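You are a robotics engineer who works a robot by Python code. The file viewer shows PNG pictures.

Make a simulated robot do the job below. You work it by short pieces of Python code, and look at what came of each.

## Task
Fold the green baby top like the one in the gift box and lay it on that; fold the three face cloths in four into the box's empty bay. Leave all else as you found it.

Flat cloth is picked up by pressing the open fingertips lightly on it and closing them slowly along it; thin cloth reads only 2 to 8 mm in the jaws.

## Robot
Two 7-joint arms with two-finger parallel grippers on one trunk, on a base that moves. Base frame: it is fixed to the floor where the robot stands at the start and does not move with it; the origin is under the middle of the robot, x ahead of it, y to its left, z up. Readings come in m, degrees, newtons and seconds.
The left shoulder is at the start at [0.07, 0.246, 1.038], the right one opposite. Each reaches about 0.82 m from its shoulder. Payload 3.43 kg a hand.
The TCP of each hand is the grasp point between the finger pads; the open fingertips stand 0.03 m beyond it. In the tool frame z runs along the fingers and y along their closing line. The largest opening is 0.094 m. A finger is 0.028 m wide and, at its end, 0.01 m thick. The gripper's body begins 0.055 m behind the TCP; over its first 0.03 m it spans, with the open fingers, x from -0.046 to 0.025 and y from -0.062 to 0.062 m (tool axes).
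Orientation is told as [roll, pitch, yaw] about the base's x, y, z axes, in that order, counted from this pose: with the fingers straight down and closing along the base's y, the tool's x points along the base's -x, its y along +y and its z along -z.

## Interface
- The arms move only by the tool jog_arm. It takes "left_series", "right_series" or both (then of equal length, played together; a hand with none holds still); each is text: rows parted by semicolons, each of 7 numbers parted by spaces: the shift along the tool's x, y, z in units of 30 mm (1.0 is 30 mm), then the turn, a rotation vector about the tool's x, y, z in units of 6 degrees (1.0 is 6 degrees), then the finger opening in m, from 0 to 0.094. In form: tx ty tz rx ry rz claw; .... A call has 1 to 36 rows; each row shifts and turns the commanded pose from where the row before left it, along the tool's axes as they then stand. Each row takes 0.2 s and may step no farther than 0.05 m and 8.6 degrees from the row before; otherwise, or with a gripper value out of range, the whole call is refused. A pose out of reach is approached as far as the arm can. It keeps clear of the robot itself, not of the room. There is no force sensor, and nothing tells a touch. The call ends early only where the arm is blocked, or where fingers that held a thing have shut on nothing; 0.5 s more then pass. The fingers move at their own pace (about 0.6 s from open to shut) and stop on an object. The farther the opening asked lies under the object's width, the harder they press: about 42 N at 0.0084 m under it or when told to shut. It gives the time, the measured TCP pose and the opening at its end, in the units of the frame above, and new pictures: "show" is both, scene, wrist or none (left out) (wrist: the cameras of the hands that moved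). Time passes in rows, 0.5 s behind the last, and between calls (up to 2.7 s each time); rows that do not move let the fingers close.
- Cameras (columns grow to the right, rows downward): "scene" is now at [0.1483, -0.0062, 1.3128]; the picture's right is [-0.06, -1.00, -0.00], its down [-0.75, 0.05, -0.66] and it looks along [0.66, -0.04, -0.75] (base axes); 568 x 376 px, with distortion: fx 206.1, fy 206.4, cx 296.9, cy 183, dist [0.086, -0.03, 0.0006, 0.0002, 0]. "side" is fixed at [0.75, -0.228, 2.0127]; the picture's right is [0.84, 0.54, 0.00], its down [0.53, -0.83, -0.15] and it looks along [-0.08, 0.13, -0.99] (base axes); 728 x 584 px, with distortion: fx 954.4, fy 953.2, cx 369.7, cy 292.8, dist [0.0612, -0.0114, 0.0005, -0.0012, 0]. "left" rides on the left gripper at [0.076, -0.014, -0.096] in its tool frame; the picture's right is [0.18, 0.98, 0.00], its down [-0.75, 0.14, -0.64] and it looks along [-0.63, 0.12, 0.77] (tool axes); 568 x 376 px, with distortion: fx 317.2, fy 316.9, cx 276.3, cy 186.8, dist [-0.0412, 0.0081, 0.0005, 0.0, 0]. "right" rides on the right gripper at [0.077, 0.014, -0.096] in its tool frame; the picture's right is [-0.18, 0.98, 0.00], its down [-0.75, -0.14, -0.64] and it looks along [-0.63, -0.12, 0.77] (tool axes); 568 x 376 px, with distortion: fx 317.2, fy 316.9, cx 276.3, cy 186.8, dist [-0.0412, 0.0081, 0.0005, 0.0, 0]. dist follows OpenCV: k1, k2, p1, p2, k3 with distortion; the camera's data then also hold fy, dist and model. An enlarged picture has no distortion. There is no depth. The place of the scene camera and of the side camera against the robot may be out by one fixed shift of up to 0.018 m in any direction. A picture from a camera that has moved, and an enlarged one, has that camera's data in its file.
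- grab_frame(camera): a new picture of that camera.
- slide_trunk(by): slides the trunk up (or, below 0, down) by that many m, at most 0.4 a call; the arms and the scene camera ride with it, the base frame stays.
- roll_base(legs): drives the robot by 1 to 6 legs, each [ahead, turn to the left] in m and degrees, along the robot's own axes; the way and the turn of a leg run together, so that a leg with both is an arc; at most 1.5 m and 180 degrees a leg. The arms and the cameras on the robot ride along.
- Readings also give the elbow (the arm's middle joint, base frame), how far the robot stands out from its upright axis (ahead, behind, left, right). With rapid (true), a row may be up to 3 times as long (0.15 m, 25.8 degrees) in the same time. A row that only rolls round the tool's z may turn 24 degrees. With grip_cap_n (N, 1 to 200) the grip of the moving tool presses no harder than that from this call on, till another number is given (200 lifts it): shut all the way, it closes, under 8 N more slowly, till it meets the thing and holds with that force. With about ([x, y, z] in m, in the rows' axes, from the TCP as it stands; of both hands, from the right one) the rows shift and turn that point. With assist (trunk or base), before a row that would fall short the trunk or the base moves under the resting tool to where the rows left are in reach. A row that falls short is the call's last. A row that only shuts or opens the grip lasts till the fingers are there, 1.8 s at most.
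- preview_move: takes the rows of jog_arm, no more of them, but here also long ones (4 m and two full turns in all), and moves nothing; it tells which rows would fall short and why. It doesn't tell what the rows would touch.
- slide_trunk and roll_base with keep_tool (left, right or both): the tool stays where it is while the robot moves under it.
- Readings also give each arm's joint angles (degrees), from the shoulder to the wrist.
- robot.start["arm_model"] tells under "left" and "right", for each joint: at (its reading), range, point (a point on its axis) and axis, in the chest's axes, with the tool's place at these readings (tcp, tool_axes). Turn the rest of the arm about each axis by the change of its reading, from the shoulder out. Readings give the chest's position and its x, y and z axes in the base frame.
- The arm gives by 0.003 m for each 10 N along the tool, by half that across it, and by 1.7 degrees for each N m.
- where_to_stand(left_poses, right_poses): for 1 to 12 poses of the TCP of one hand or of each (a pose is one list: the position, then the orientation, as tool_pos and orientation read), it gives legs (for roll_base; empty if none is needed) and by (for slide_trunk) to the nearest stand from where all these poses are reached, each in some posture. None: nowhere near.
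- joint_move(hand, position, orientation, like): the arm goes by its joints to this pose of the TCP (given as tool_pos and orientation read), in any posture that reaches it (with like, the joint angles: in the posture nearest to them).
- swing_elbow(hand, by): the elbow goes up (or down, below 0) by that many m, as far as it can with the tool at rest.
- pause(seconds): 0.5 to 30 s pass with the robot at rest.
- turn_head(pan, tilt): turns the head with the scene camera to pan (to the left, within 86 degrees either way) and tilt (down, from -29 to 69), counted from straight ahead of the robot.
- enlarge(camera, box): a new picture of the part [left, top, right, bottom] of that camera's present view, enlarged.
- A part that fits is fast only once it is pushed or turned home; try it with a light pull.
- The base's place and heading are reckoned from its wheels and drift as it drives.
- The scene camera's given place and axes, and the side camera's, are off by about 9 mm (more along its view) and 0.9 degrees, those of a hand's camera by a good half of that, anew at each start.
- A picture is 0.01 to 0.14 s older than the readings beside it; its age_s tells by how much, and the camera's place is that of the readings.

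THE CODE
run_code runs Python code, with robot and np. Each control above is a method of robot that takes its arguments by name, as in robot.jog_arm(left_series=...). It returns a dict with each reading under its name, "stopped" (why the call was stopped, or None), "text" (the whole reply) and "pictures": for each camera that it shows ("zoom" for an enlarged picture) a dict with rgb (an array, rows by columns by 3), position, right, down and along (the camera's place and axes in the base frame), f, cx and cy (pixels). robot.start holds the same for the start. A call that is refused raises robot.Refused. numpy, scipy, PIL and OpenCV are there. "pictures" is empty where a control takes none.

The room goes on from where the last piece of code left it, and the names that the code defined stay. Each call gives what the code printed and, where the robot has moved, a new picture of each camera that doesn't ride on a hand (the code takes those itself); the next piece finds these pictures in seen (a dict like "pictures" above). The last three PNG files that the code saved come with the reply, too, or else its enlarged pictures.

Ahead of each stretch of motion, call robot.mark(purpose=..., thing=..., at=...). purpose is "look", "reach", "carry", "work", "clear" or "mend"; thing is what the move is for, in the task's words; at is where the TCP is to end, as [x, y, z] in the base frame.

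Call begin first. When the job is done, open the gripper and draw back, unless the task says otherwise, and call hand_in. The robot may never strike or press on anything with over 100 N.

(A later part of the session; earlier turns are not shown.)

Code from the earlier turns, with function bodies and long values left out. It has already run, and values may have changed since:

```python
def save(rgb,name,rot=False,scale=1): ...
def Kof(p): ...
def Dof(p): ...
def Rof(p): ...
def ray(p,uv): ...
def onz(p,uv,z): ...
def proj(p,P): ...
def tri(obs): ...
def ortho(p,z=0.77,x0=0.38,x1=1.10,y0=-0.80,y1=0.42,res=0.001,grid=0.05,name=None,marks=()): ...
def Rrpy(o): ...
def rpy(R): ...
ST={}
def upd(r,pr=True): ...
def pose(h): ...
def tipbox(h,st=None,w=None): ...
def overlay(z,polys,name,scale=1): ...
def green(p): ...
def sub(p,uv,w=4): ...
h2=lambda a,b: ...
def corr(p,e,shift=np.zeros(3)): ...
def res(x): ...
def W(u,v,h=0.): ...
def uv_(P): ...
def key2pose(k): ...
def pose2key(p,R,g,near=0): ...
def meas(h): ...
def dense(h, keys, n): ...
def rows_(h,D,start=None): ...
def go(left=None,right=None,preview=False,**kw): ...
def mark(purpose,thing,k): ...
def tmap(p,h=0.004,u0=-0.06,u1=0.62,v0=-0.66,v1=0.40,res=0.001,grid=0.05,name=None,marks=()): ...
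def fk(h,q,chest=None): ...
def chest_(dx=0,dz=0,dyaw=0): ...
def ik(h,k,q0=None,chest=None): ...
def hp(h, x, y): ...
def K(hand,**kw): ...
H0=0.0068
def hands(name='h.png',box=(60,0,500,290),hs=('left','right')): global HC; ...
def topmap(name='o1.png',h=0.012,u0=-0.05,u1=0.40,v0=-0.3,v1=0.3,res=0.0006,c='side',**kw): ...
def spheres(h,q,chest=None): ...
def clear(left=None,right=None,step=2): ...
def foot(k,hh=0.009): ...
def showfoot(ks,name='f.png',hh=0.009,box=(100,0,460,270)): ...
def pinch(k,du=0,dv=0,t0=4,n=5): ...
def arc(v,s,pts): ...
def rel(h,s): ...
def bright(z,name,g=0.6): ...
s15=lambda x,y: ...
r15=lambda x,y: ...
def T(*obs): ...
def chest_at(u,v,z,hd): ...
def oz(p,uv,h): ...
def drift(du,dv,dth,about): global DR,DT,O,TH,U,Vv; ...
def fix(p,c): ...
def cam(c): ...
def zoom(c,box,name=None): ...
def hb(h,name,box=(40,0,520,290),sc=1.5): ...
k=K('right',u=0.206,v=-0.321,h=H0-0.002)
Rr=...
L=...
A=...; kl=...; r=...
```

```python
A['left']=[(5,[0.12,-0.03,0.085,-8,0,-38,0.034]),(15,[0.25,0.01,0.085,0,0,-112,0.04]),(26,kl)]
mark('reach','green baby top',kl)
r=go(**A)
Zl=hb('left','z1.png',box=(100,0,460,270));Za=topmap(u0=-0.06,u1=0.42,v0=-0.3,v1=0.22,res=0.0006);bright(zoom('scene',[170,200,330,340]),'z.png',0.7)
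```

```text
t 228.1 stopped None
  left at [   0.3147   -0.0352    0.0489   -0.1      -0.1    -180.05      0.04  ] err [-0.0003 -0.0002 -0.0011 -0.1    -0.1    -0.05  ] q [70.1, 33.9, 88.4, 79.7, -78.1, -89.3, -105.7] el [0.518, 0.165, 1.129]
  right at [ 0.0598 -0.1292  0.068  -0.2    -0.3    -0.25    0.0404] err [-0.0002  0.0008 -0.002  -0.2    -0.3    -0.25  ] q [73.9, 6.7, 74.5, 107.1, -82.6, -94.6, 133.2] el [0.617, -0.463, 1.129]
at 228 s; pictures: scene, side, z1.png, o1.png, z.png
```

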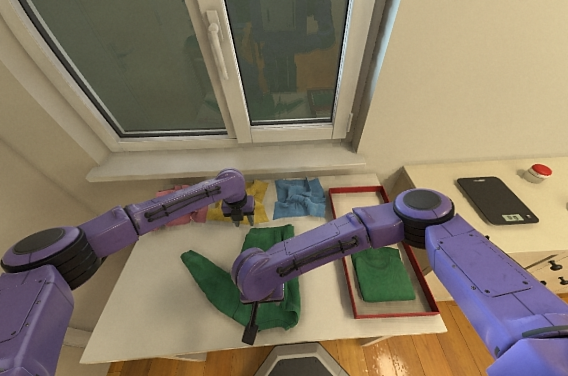

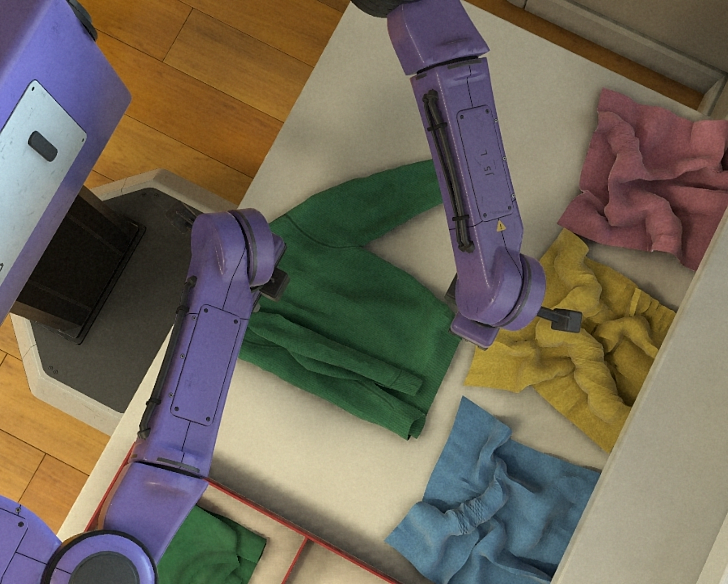

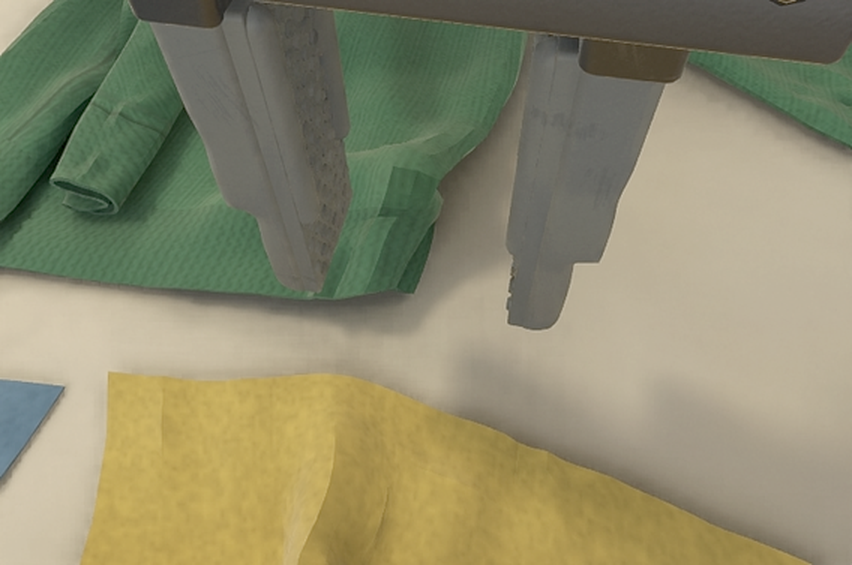

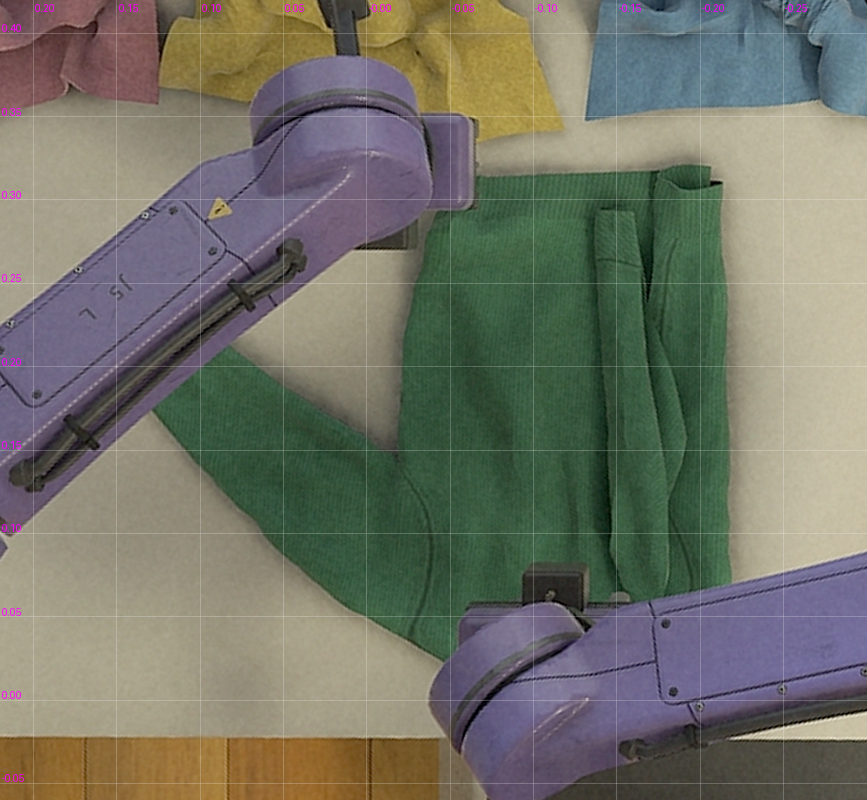

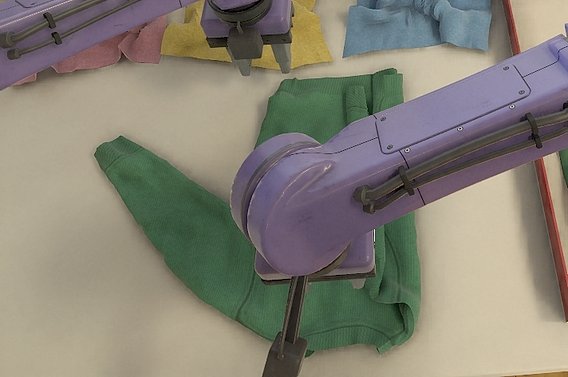

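```python
kl=[0.296,-0.049,H0-0.002,0,0,-180,0.03];kr=[0.069,0.0,H0-0.002,0,0,0,0.038]
A=dict(left=[(6,[0.297,-0.048,0.035,0,0,-180,0.03])]+pinch(kl,dv=-0.012,t0=10,n=5),right=[(6,[0.068,-0.015,0.045,2,0,0,0.038])]+pinch(kr,dv=-0.016,t0=10,n=5))
clear(**A,step=3);r=go(**A,preview=True)
if 'every row' in r['text']:
    mark('reach','green baby top',kl)
    r=go(**A);hands(box=(100,0,460,270));Za=topmap(u0=-0.06,u1=0.42,v0=-0.3,v1=0.22,res=0.0006)
```

```text
clearance [0.099, 0.057, 0.048, 0.048, 0.05, 0.052]
left max step [0.01 0.  ]
right max step [0.025 0.688]
every row is in reach
t 232.6 stopped None
  left at [   0.2954   -0.06      0.0064    0.1       0.1    -180.15      0.0031] err [-0.0006  0.001   0.0016  0.1     0.1    -0.15  ] q [66.1, 30.5, 86.6, 78.3, -83.5, -84.1, -104.2] el [0.519, 0.15, 1.108]
  right at [ 0.0681 -0.0129  0.0073 -0.1     0.1     0.05    0.0025] err [-0.0009  0.0031  0.0025 -0.1     0.1     0.05  ] q [63.2, -16.8, 73.5, 72.2, -86.0, -89.7, 121.8] el [0.565, -0.351, 1.088]
at 233 s; pictures: scene, side, h.png, o1.png
```

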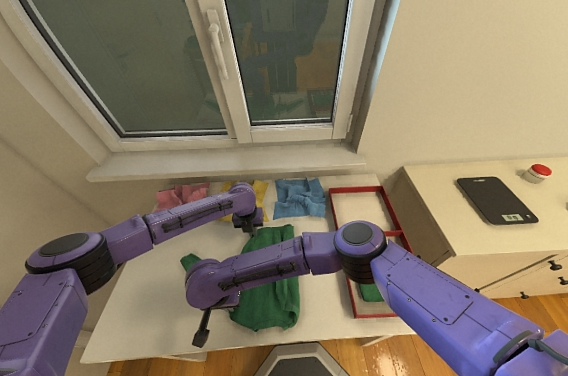

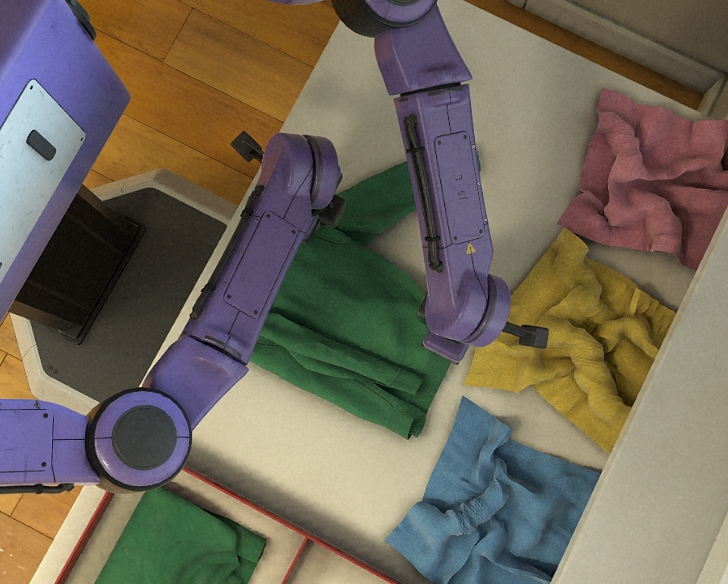

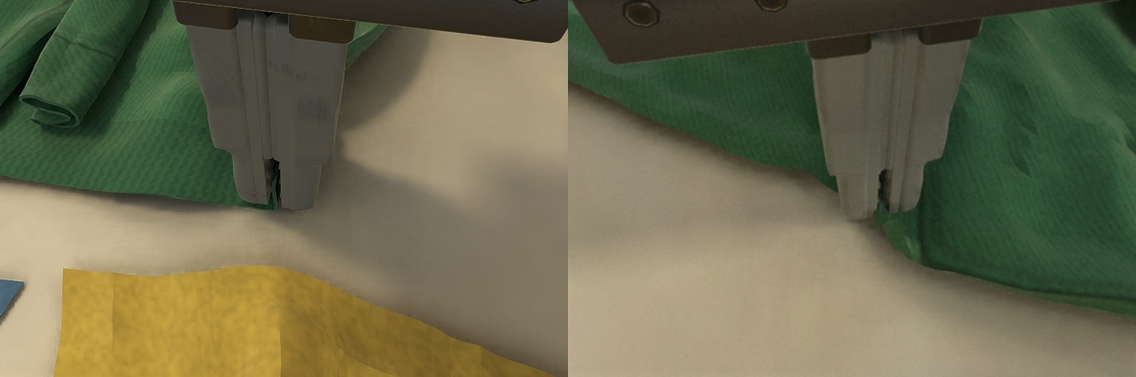

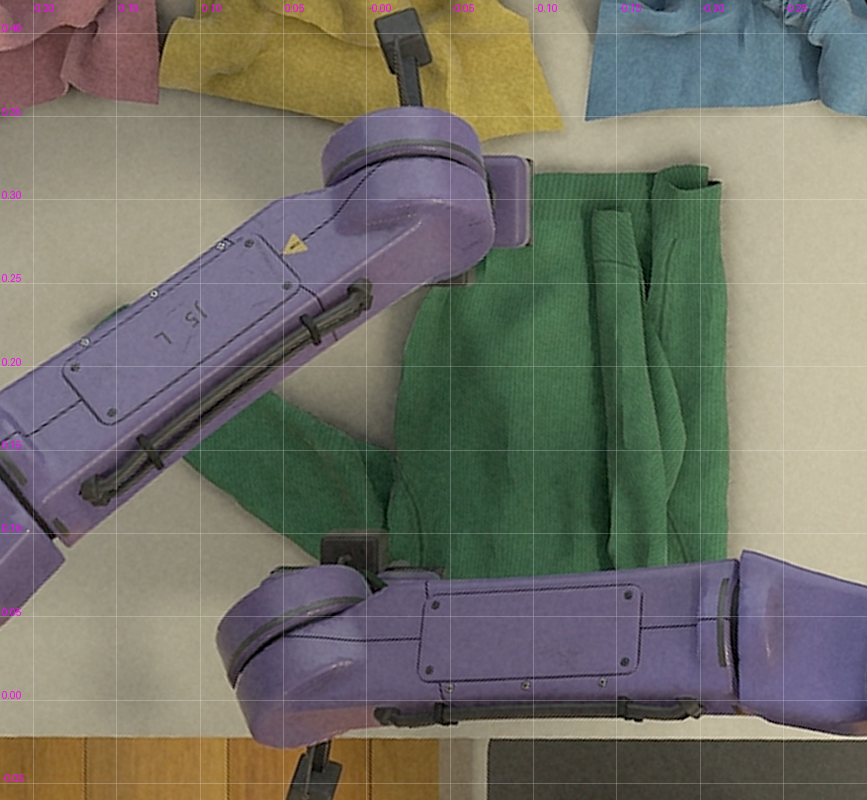

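```python
L=[(3,[0.296,-0.067,0.02,-8,0,-180,0]),(8,[0.296,-0.086,0.034,-24,0,-180,0]),(13,[0.296,-0.092,0.022,-35,3,-180,0])]
Rr=[(3,[0.068,-0.03,0.034,4,0,0,0]),(8,[0.066,-0.087,0.061,18,0,0,0]),(11,[0.066,-0.099,0.045,28,0,0,0]),(13,[0.066,-0.100,0.029,35,0,0,0])]
clear(left=L,right=Rr);r=go(left=L,right=Rr,preview=True)
if 'every row' in r['text']:
    mark('work','green baby top',Rr[-1][1])
    r=go(left=L,right=Rr)
    hands();Za=topmap(u0=-0.06,u1=0.42,v0=-0.3,v1=0.22,res=0.0006)
```

```text
clearance [0.051, 0.055, 0.066, 0.077, 0.083, 0.086, 0.09]
left max step [0.007 3.417]
right max step [0.017 4.221]
every row is in reach
t 235.9 stopped None
  left at [   0.2959   -0.0924    0.0209  -34.8       3.1    -180.15      0.0031] err [-0.0001 -0.0004 -0.0011  0.2     0.1    -0.15  ] q [71.6, 1.3, 70.8, 56.4, -76.9, -114.4, -77.7] el [0.564, 0.011, 1.117]
  right at [ 0.0667 -0.1004  0.0274 34.7    -0.2     0.05    0.0023] err [ 0.0007 -0.0004 -0.0016 -0.3    -0.2     0.05  ] q [55.9, 26.8, 77.9, 111.8, -118.2, -50.7, 106.8] el [0.572, -0.567, 1.06]
at 236 s; pictures: scene, side, h.png, o1.png
```

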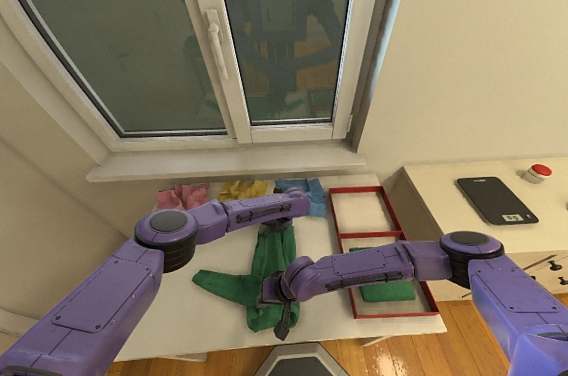

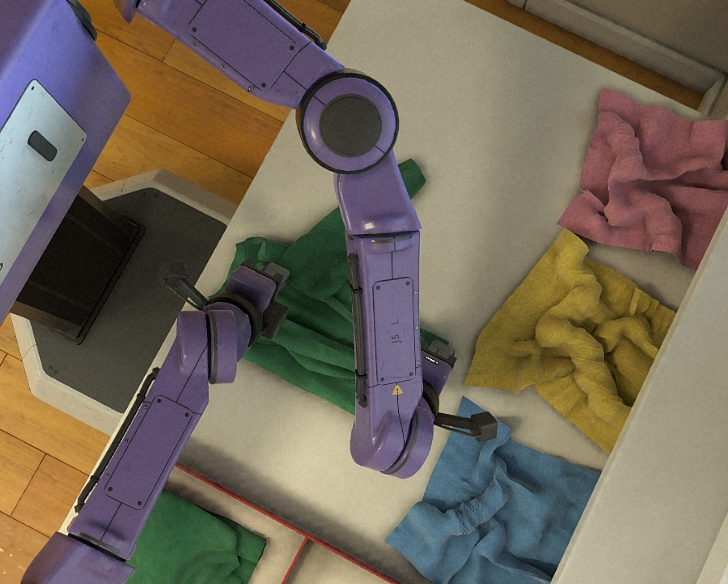

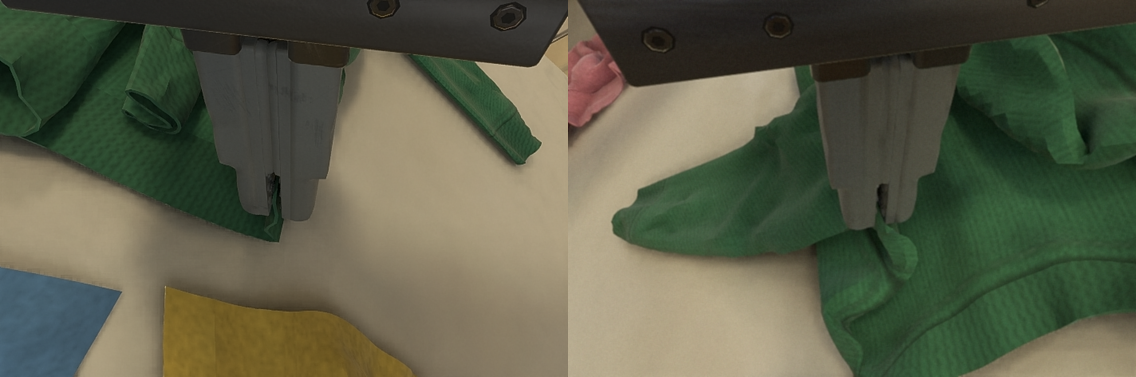

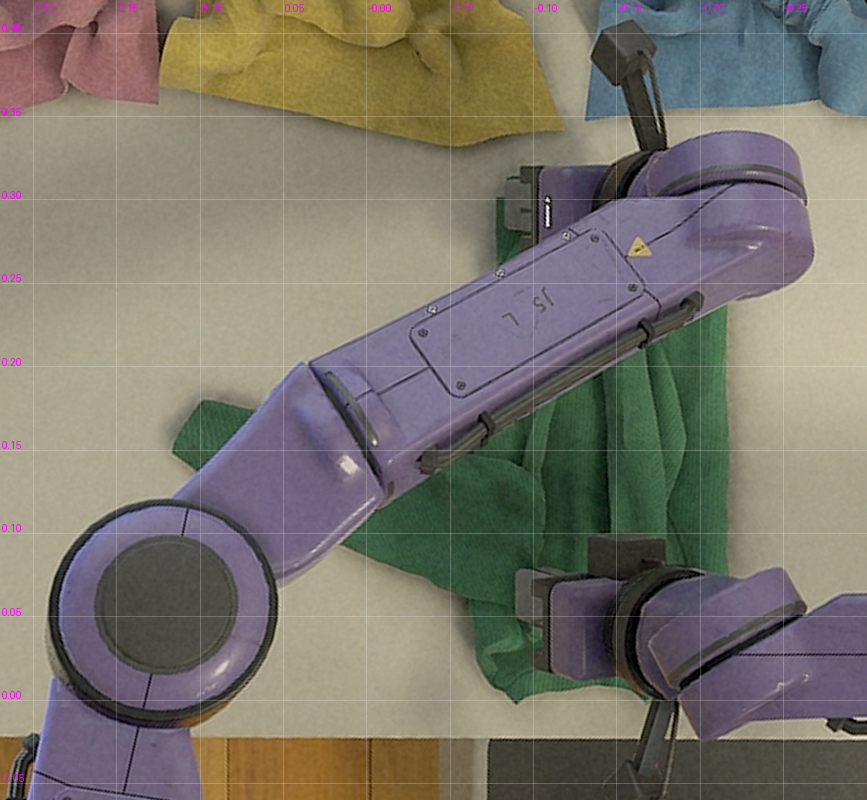

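```python
kc=[0.156,0.092,0.03,0,0,-117,0.032]
A=dict(left=[(1,K('left',g=0.018,dh=0.001)),(4,K('left',g=0.018,dv=-0.018,h=0.029,r=-30)),(7,K('left',g=0.02,dv=-0.02,h=0.06,r=-20,y=-176)),(15,[0.19,0.06,0.07,0,0,-130,0.032]),(19,kc)])
clear(**A);r=go(**A,preview=True)
if 'every row' in r['text']:
    mark('reach','green baby top',kc)
    r=go(**A);showfoot({'left':np.array(kc)},hh=0.01);Za=topmap(u0=-0.06,u1=0.42,v0=-0.3,v1=0.22,res=0.0006)
```

```text
clearance [0.091, 0.091, 0.096, 0.101, 0.101, 0.116, 0.131, 0.14, 0.143, 0.144]
left max step [0.036 7.658]
every row is in reach
t 240.2 stopped None
  left at [   0.1566    0.0923    0.0293    0.1      -0.2    -117.25      0.0331] err [ 0.0006  0.0003 -0.0007  0.1    -0.2    -0.25  ] q [67.1, 70.8, 79.4, 116.6, -91.0, -76.9, -43.9] el [0.375, 0.278, 1.164]
at 240 s; pictures: scene, side, f.png, o1.png
```

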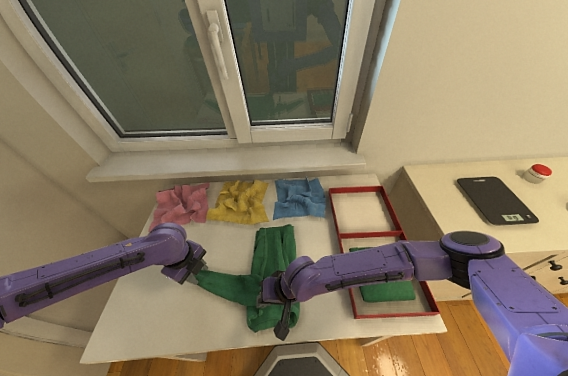

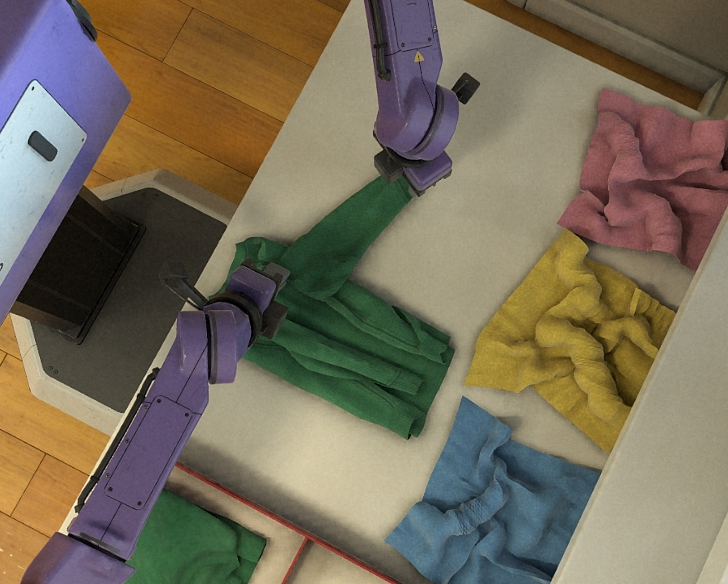

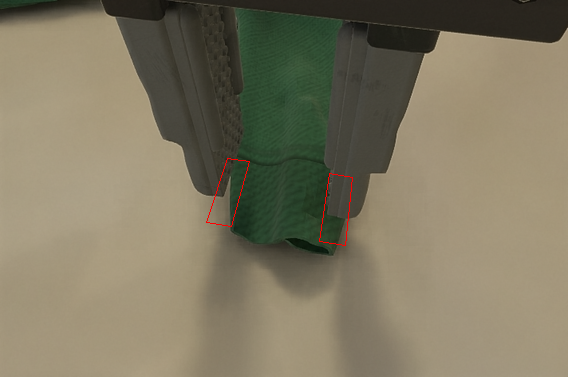

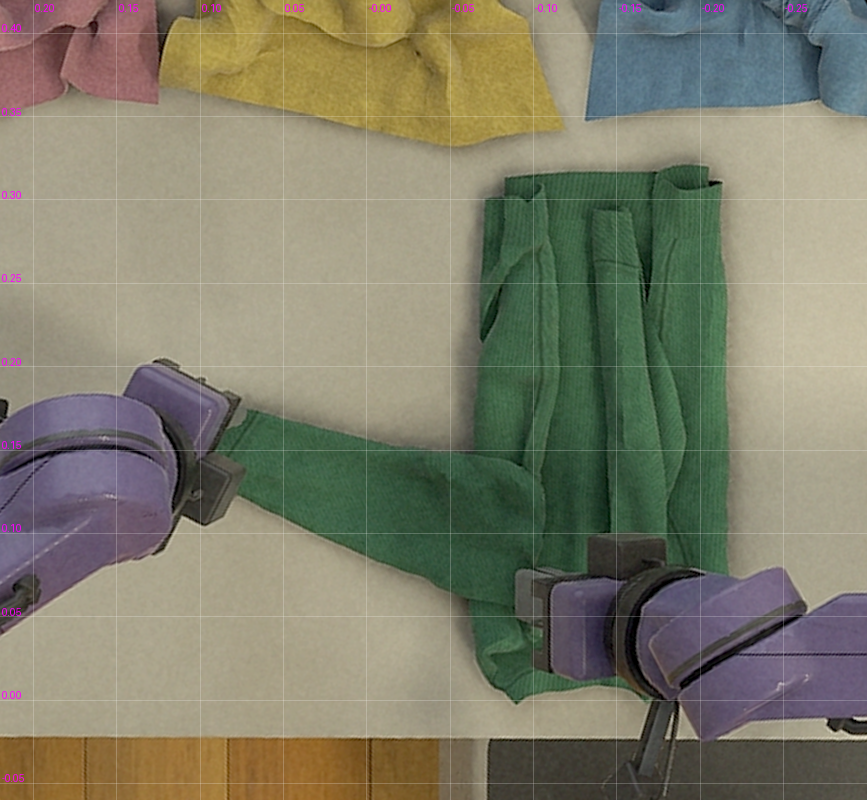

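```python
k=K('left',u=0.157,v=0.092,h=H0-0.002)
mark('reach','green baby top',k)
r=go(left=pinch(k,du=0.001,dv=0.001,t0=3,n=4))
if ST['left_gripper_width']>0.001:
    A=dict(left=[(3,[0.175,0.08,0.05,0,0,-127,0]),(8,[0.255,-0.005,0.072,0,0,-153,0]),(14,[0.287,-0.118,0.055,-6,0,-183,0]),(19,[0.287,-0.106,0.027,-28,2,-181,0])])
    r=go(**A,preview=True)
    if 'every row' in r['text']:
        mark('work','green baby top',A['left'][-1][1])
        r=go(**A);hands();Za=topmap(u0=-0.06,u1=0.42,v0=-0.3,v1=0.1,res=0.0006)
```

```text
t 242.7 stopped None
  left at [   0.1578    0.0919    0.0066   -0.2      -0.1    -117.25      0.0039] err [-0.0002 -0.0011  0.0018 -0.2    -0.1    -0.25  ] q [65.8, 68.1, 77.7, 113.0, -93.3, -73.8, -44.7] el [0.385, 0.273, 1.156]
left max step [0.028 6.581]
every row is in reach
t 247.2 stopped None
  left at [   0.2877   -0.1063    0.0267  -28.        2.     -181.25      0.0035] err [ 0.0007 -0.0003 -0.0003  0.      0.     -0.25  ] q [73.0, 5.9, 73.2, 64.3, -76.9, -110.3, -79.3] el [0.565, 0.034, 1.124]
at 248 s; pictures: scene, side, h.png, o1.png
```

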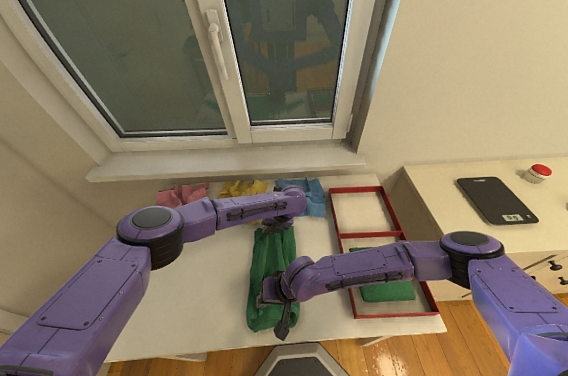

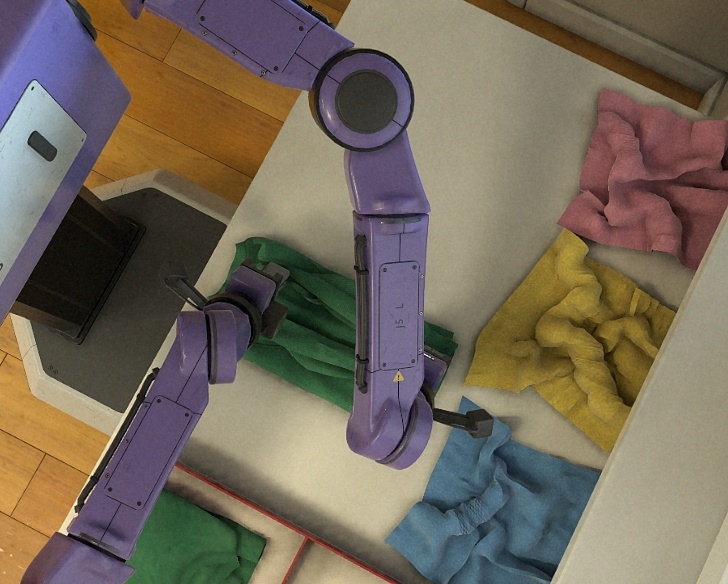

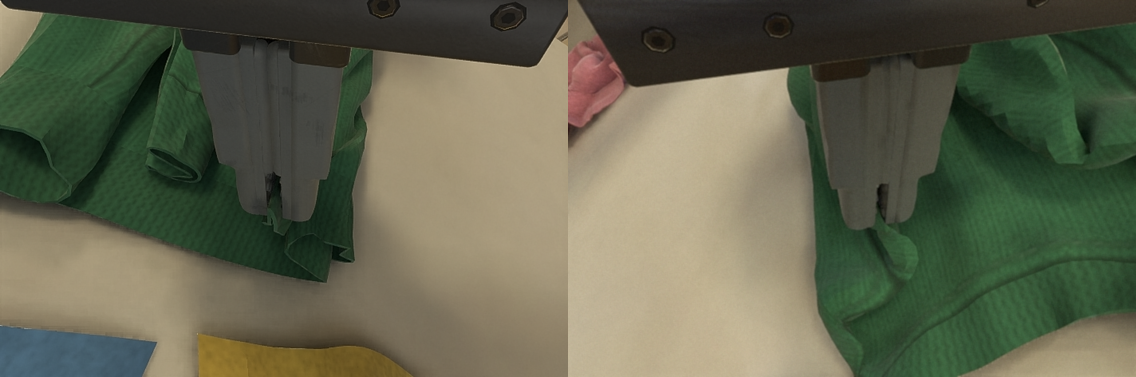

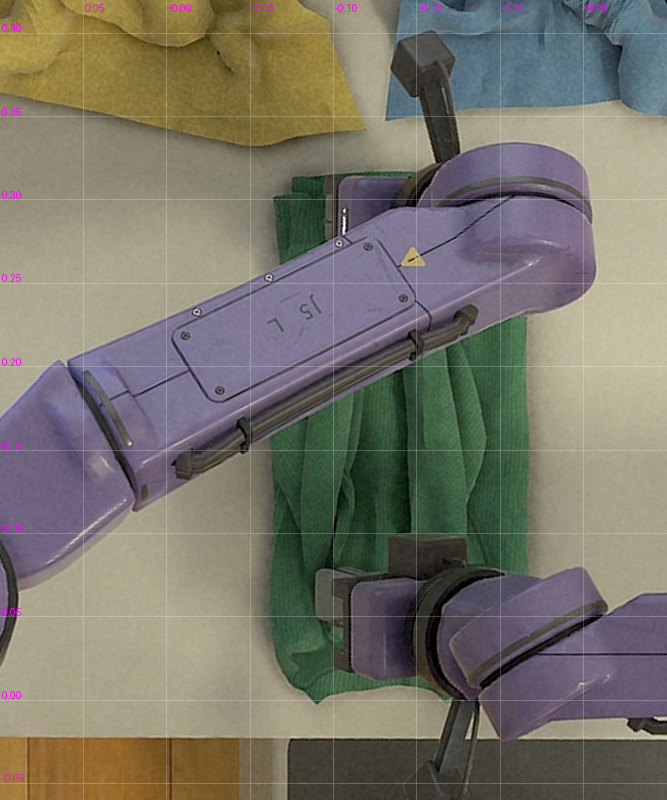

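```python
mark('clear','green baby top',K('left',h=0.07))
r=go(left=[(1,K('left',g=0.018,dh=0.001)),(2,K('left',g=0.018,dh=0.004,dv=-0.003)),(5,K('left',g=0.022,h=0.07,v=-0.115,u=0.28,r=-18,y=-176))],
     right=[(1,K('right',g=0.018,dh=0.0)),(2,K('right',g=0.018,dh=0.003,dv=-0.003)),(5,K('right',g=0.022,h=0.07,v=-0.135,r=27,y=5))])
kl=[0.03,-0.078,0.05,0,-4,-90,0.042];kr=[0.024,-0.203,0.05,0,-4,90,0.042]
A=dict(left=[(5,[0.22,-0.06,0.085,-6,0,-152,0.035]),(12,[0.07,-0.065,0.075,0,-4,-103,0.042]),(16,kl)],right=[(5,[0.045,-0.20,0.085,14,-2,33,0.035]),(12,[0.026,-0.21,0.07,2,-4,78,0.042]),(16,kr)])
clear(**A);r=go(**A,preview=True)
if 'every row' in r['text']:
    mark('reach','green baby top',kl)
    r=go(**A);showfoot({'left':np.array(kl),'right':np.array(kr)},hh=0.012);Za=topmap(u0=-0.06,u1=0.42,v0=-0.3,v1=0.05,res=0.0006);bright(zoom('scene',[210,210,340,345]),'z.png',0.7)
```

```text
t 249.4 stopped None
  left at [   0.28     -0.1152    0.069   -18.        2.1    -176.25      0.0205] err [ 0.     -0.0002 -0.001   0.      0.1    -0.25  ] q [76.9, 14.8, 78.5, 77.1, -73.1, -108.2, -74.9] el [0.564, 0.078, 1.146]
  right at [ 0.0661 -0.1349  0.0689 26.7     0.1     4.85    0.0224] err [ 0.0001  0.0001 -0.0011 -0.3     0.1    -0.15  ] q [65.6, 29.2, 77.7, 119.1, -103.6, -63.0, 106.8] el [0.592, -0.577, 1.101]
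clearance [0.085, 0.1, 0.088, 0.065, 0.045, 0.033, 0.018, 0.007]
left max step [0.025 8.127]
right max step [0.017 7.529]
every row is in reach
t 253.2 stopped None
  left at [  0.0298  -0.0778   0.0496  -0.1     -4.     -90.05     0.0415] err [-0.0002  0.0002 -0.0004 -0.1     0.     -0.05  ] q [67.7, 52.1, 70.0, 136.9, -103.1, -85.7, 27.1] el [0.45, 0.233, 1.132]
  right at [ 0.0243 -0.2023  0.0494  0.     -3.7    90.05    0.0413] err [ 0.0003  0.0007 -0.0006  0.      0.3     0.05  ] q [75.0, 21.8, 66.7, 124.0, -95.2, -85.0, 43.7] el [0.614, -0.54, 1.133]
at 253 s; pictures: scene, side, f.png, o1.png, z.png
```

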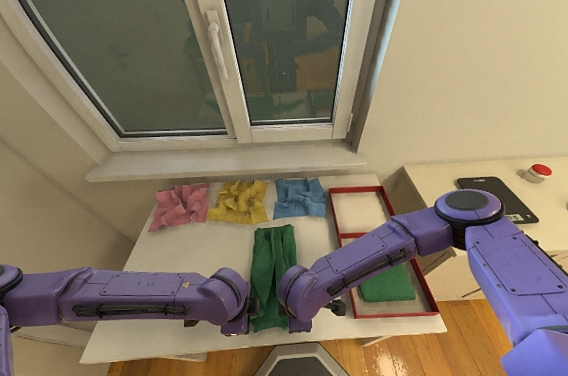

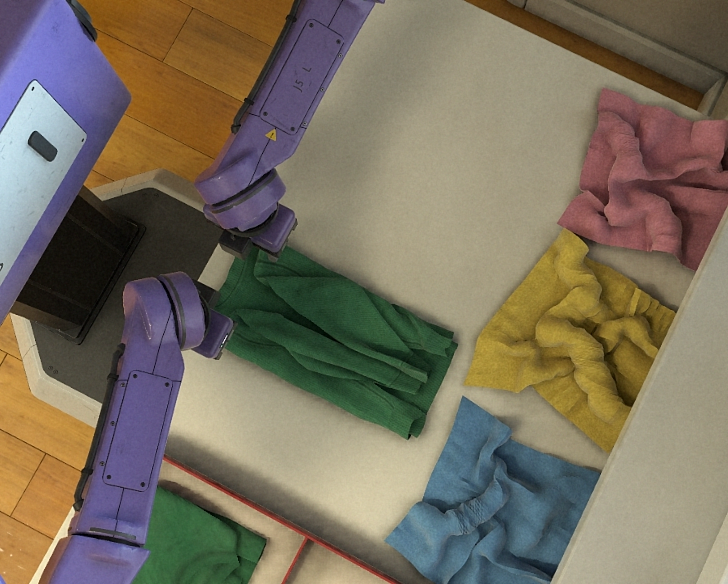

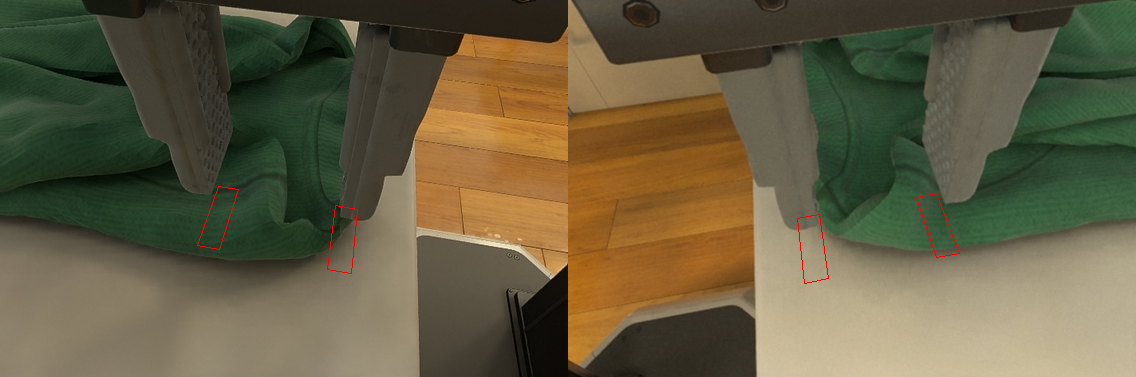

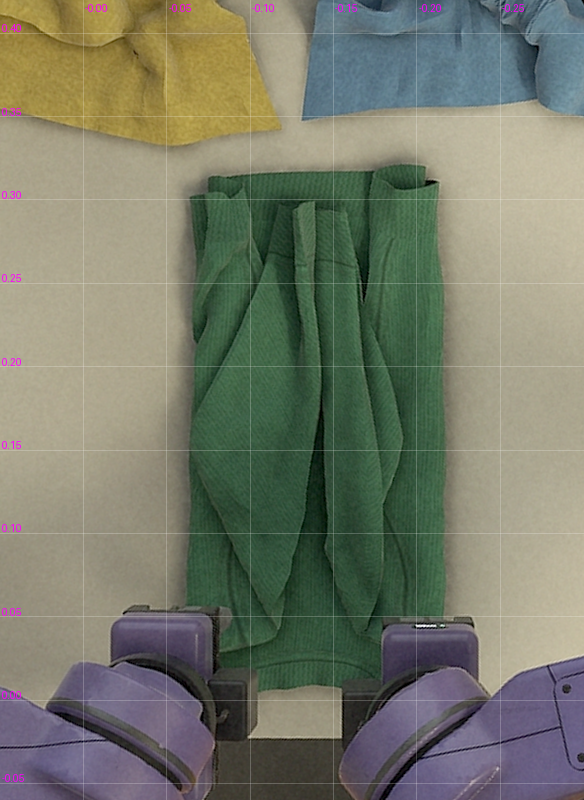

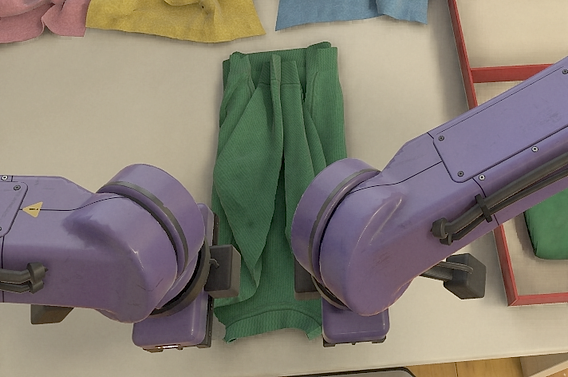

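```python
hh=H0+0.0007-0.0015
a=[0.021,-0.079,hh,0,-3,-90,0.046];b=[0.018,-0.199,hh,0,-3,90,0.044]
A=dict(left=pinch(a,du=0.019,t0=5,n=6),right=pinch(b,du=0.018,t0=5,n=6))
clear(**A,step=3);r=go(**A,preview=True)
if 'every row' in r['text']:
    mark('reach','green baby top',a)
    r=go(**A);hands(box=(100,0,460,270));Za=topmap(u0=-0.06,u1=0.42,v0=-0.3,v1=0.05,res=0.0006)
```

```text
clearance [0.0, -0.002, -0.002, -0.002, -0.002]
left max step [0.012 0.27 ]
right max step [0.012 0.27 ]
every row is in reach
t 256.9 stopped None
  left at [  0.0376  -0.0797   0.0085   0.2     -3.3    -90.25     0.0069] err [-0.0024 -0.0007  0.0025  0.2    -0.3    -0.25  ] q [63.7, 48.6, 68.5, 129.5, -108.4, -81.6, 24.5] el [0.456, 0.221, 1.114]
  right at [ 0.0333 -0.1976  0.0086 -0.2    -3.1    90.15    0.0074] err [-0.0027  0.0014  0.0026 -0.2    -0.1     0.15  ] q [70.7, 19.4, 64.6, 116.4, -99.8, -81.5, 39.8] el [0.608, -0.53, 1.112]
at 257 s; pictures: scene, side, h.png, o1.png
```

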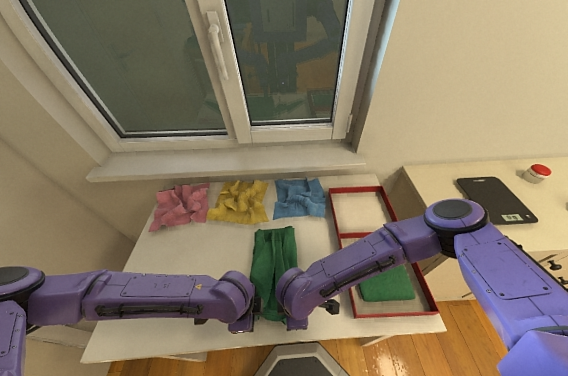

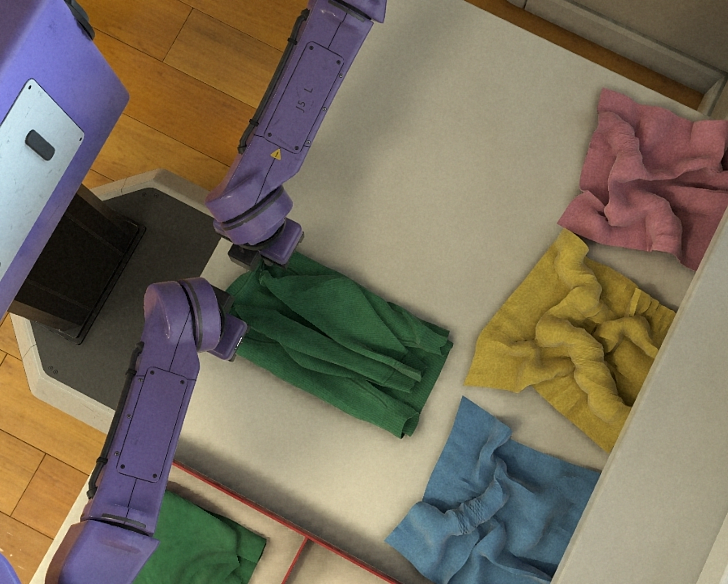

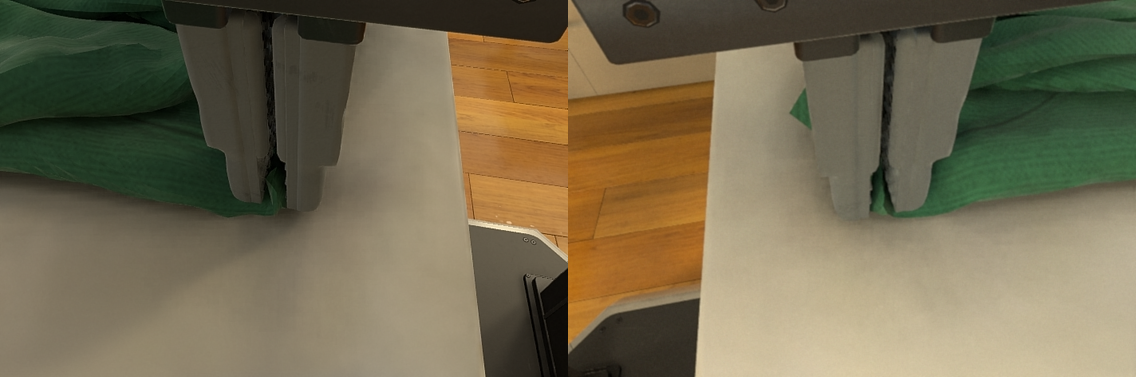

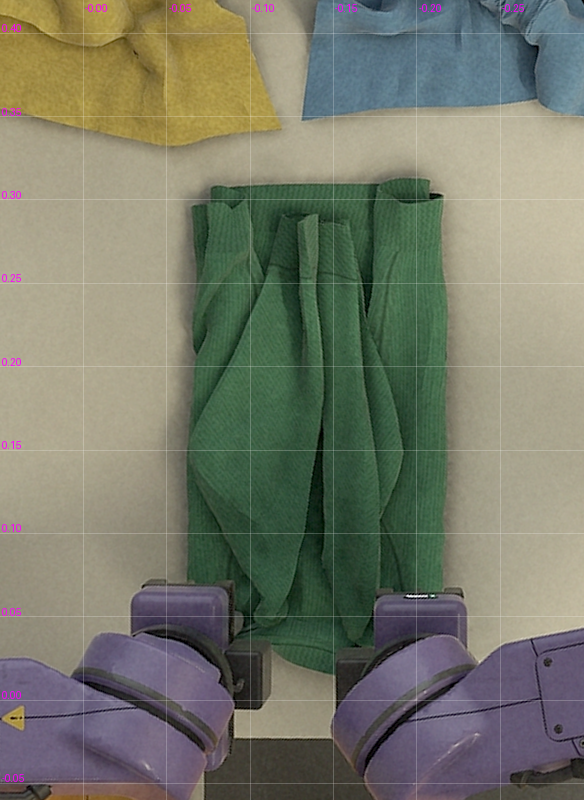

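```python
vl,vr=-0.078,-0.201
def arc2(v,s,pts,du=0,p=-7): return [(t,[u+du,v,h,-s*l,p,-s*90,0]) for t,u,h,l in pts]
pts=[(3,0.047,0.04,0),(7,0.083,0.088,1),(12,0.15,0.116,7),(16,0.20,0.105,13),(20,0.239,0.073,19),(24,0.252,0.04,23)]
A=dict(left=arc2(vl,1,pts),right=arc2(vr,-1,pts,du=0.002))
clear(**A,step=3);r=go(**A,preview=True)
if 'every row' in r['text']:
    mark('work','green baby top',A['left'][-1][1])
    r=go(**A);hands(box=(0,0,568,300));Za=topmap(h=0.025,u0=0.05,u1=0.40,v0=-0.32,v1=0.04,res=0.0005);bright(zoom('scene',[225,205,325,295]),'z.png',0.7)
```

```text
clearance [0.017, 0.017, 0.016, 0.016, 0.016, 0.015, 0.015, 0.014]
left max step [0.016 1.799]
right max step [0.016 1.799]
every row is in reach
t 262.2 stopped None
  left at [  0.2521  -0.0781   0.0393 -23.1     -7.1    -90.05     0.0057] err [ 0.0001 -0.0001 -0.0007 -0.1    -0.1    -0.05  ] q [71.6, 25.7, 82.5, 67.4, -48.5, -99.0, -21.5] el [0.539, 0.129, 1.126]
  right at [ 0.2541 -0.2009  0.0388 22.9    -6.8    89.85    0.0036] err [ 0.0001  0.0001 -0.0012 -0.1     0.2    -0.15  ] q [71.2, 5.1, 82.0, 51.2, -47.2, -98.9, -17.2] el [0.613, -0.455, 1.119]
at 263 s; pictures: scene, side, h.png, o1.png, z.png
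```

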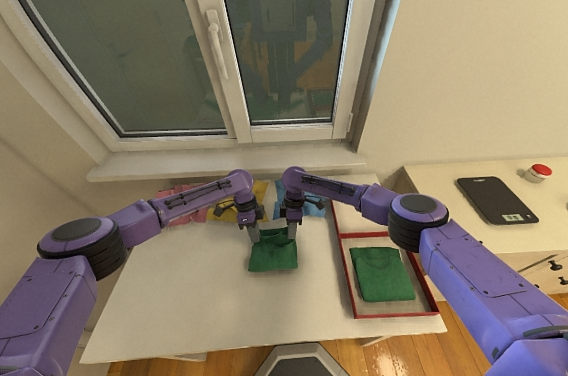

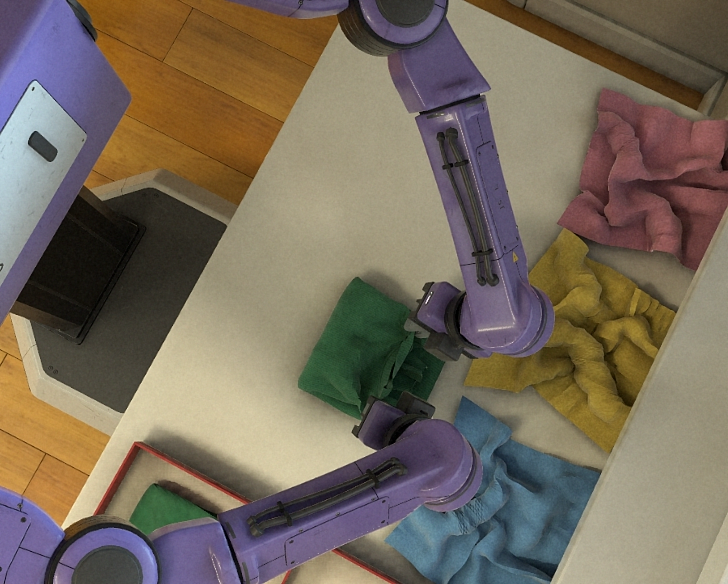

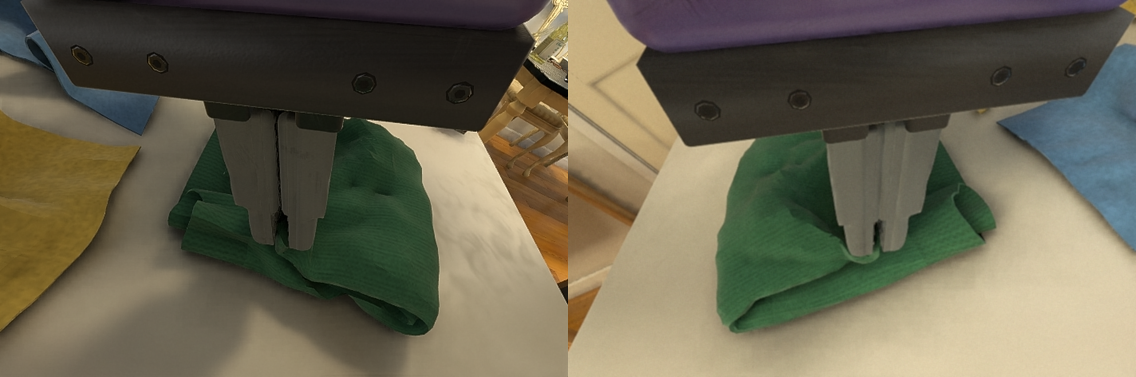

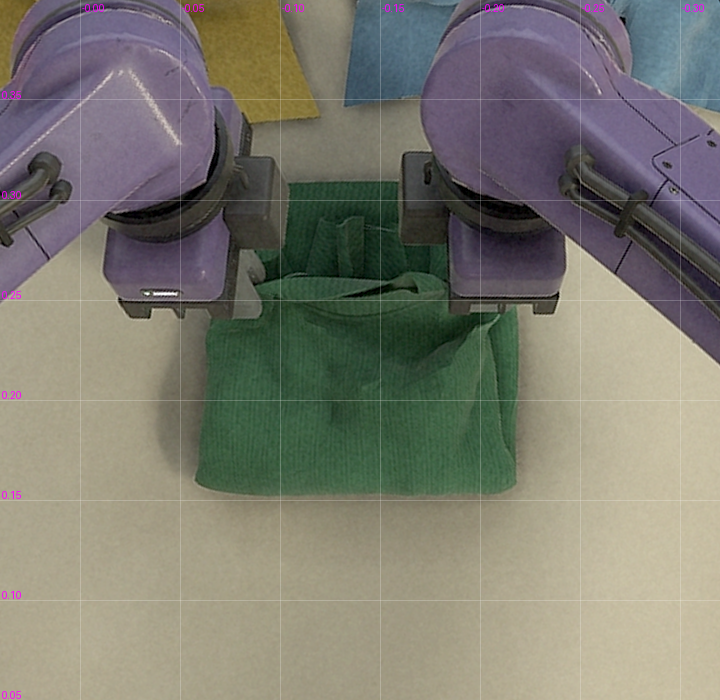

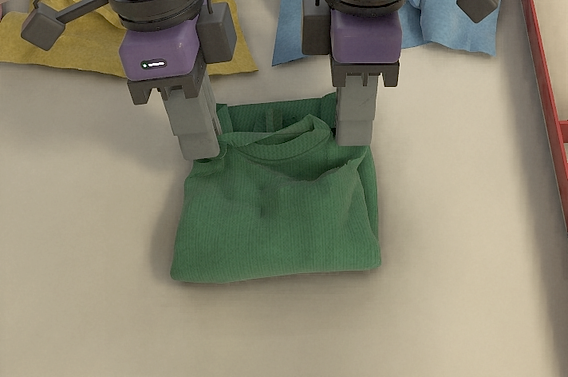

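```python
mark('clear','green baby top',K('left',u=0.27,h=0.075))
def rel(h,s): return [(2,K(h,h=0.034,du=0.002)),(3,K(h,h=0.035,du=0.004,g=0.016)),(6,K(h,h=0.038,du=0.02,g=0.02,r=-s*19)),(10,K(h,h=0.075,du=0.02,dv=s*0.02,g=0.03,r=-s*8,dy=s*10))]
A=dict(left=rel('left',1),right=rel('right',-1))
r=go(**A,preview=True)
if 'every row' in r['text']:
    r=go(**A);hands(box=(0,0,568,300));Za=topmap(h=0.025,u0=0.05,u1=0.40,v0=-0.32,v1=0.04,res=0.0005);Zb=zoom('scene',[225,205,325,295]);bright(Zb,'z.png',0.7)
```

```text
left max step [0.014 5.063]
right max step [0.014 5.063]
every row is in reach
t 265.9 stopped None
  left at [  0.2723  -0.0578   0.0739  -7.9     -7.1    -80.05     0.0308] err [ 0.0003  0.0002 -0.0011  0.1    -0.1    -0.05  ] q [76.3, 38.6, 82.2, 87.4, -65.0, -84.7, -8.0] el [0.511, 0.185, 1.156]
  right at [ 0.2739 -0.2208  0.0739  7.9    -6.9    79.85    0.0306] err [-0.0001  0.0002 -0.0011 -0.1     0.1    -0.15  ] q [78.1, 19.1, 79.4, 76.6, -63.6, -83.0, -0.2] el [0.622, -0.524, 1.154]
at 266 s; pictures: scene, side, h.png, o1.png, z.png
```

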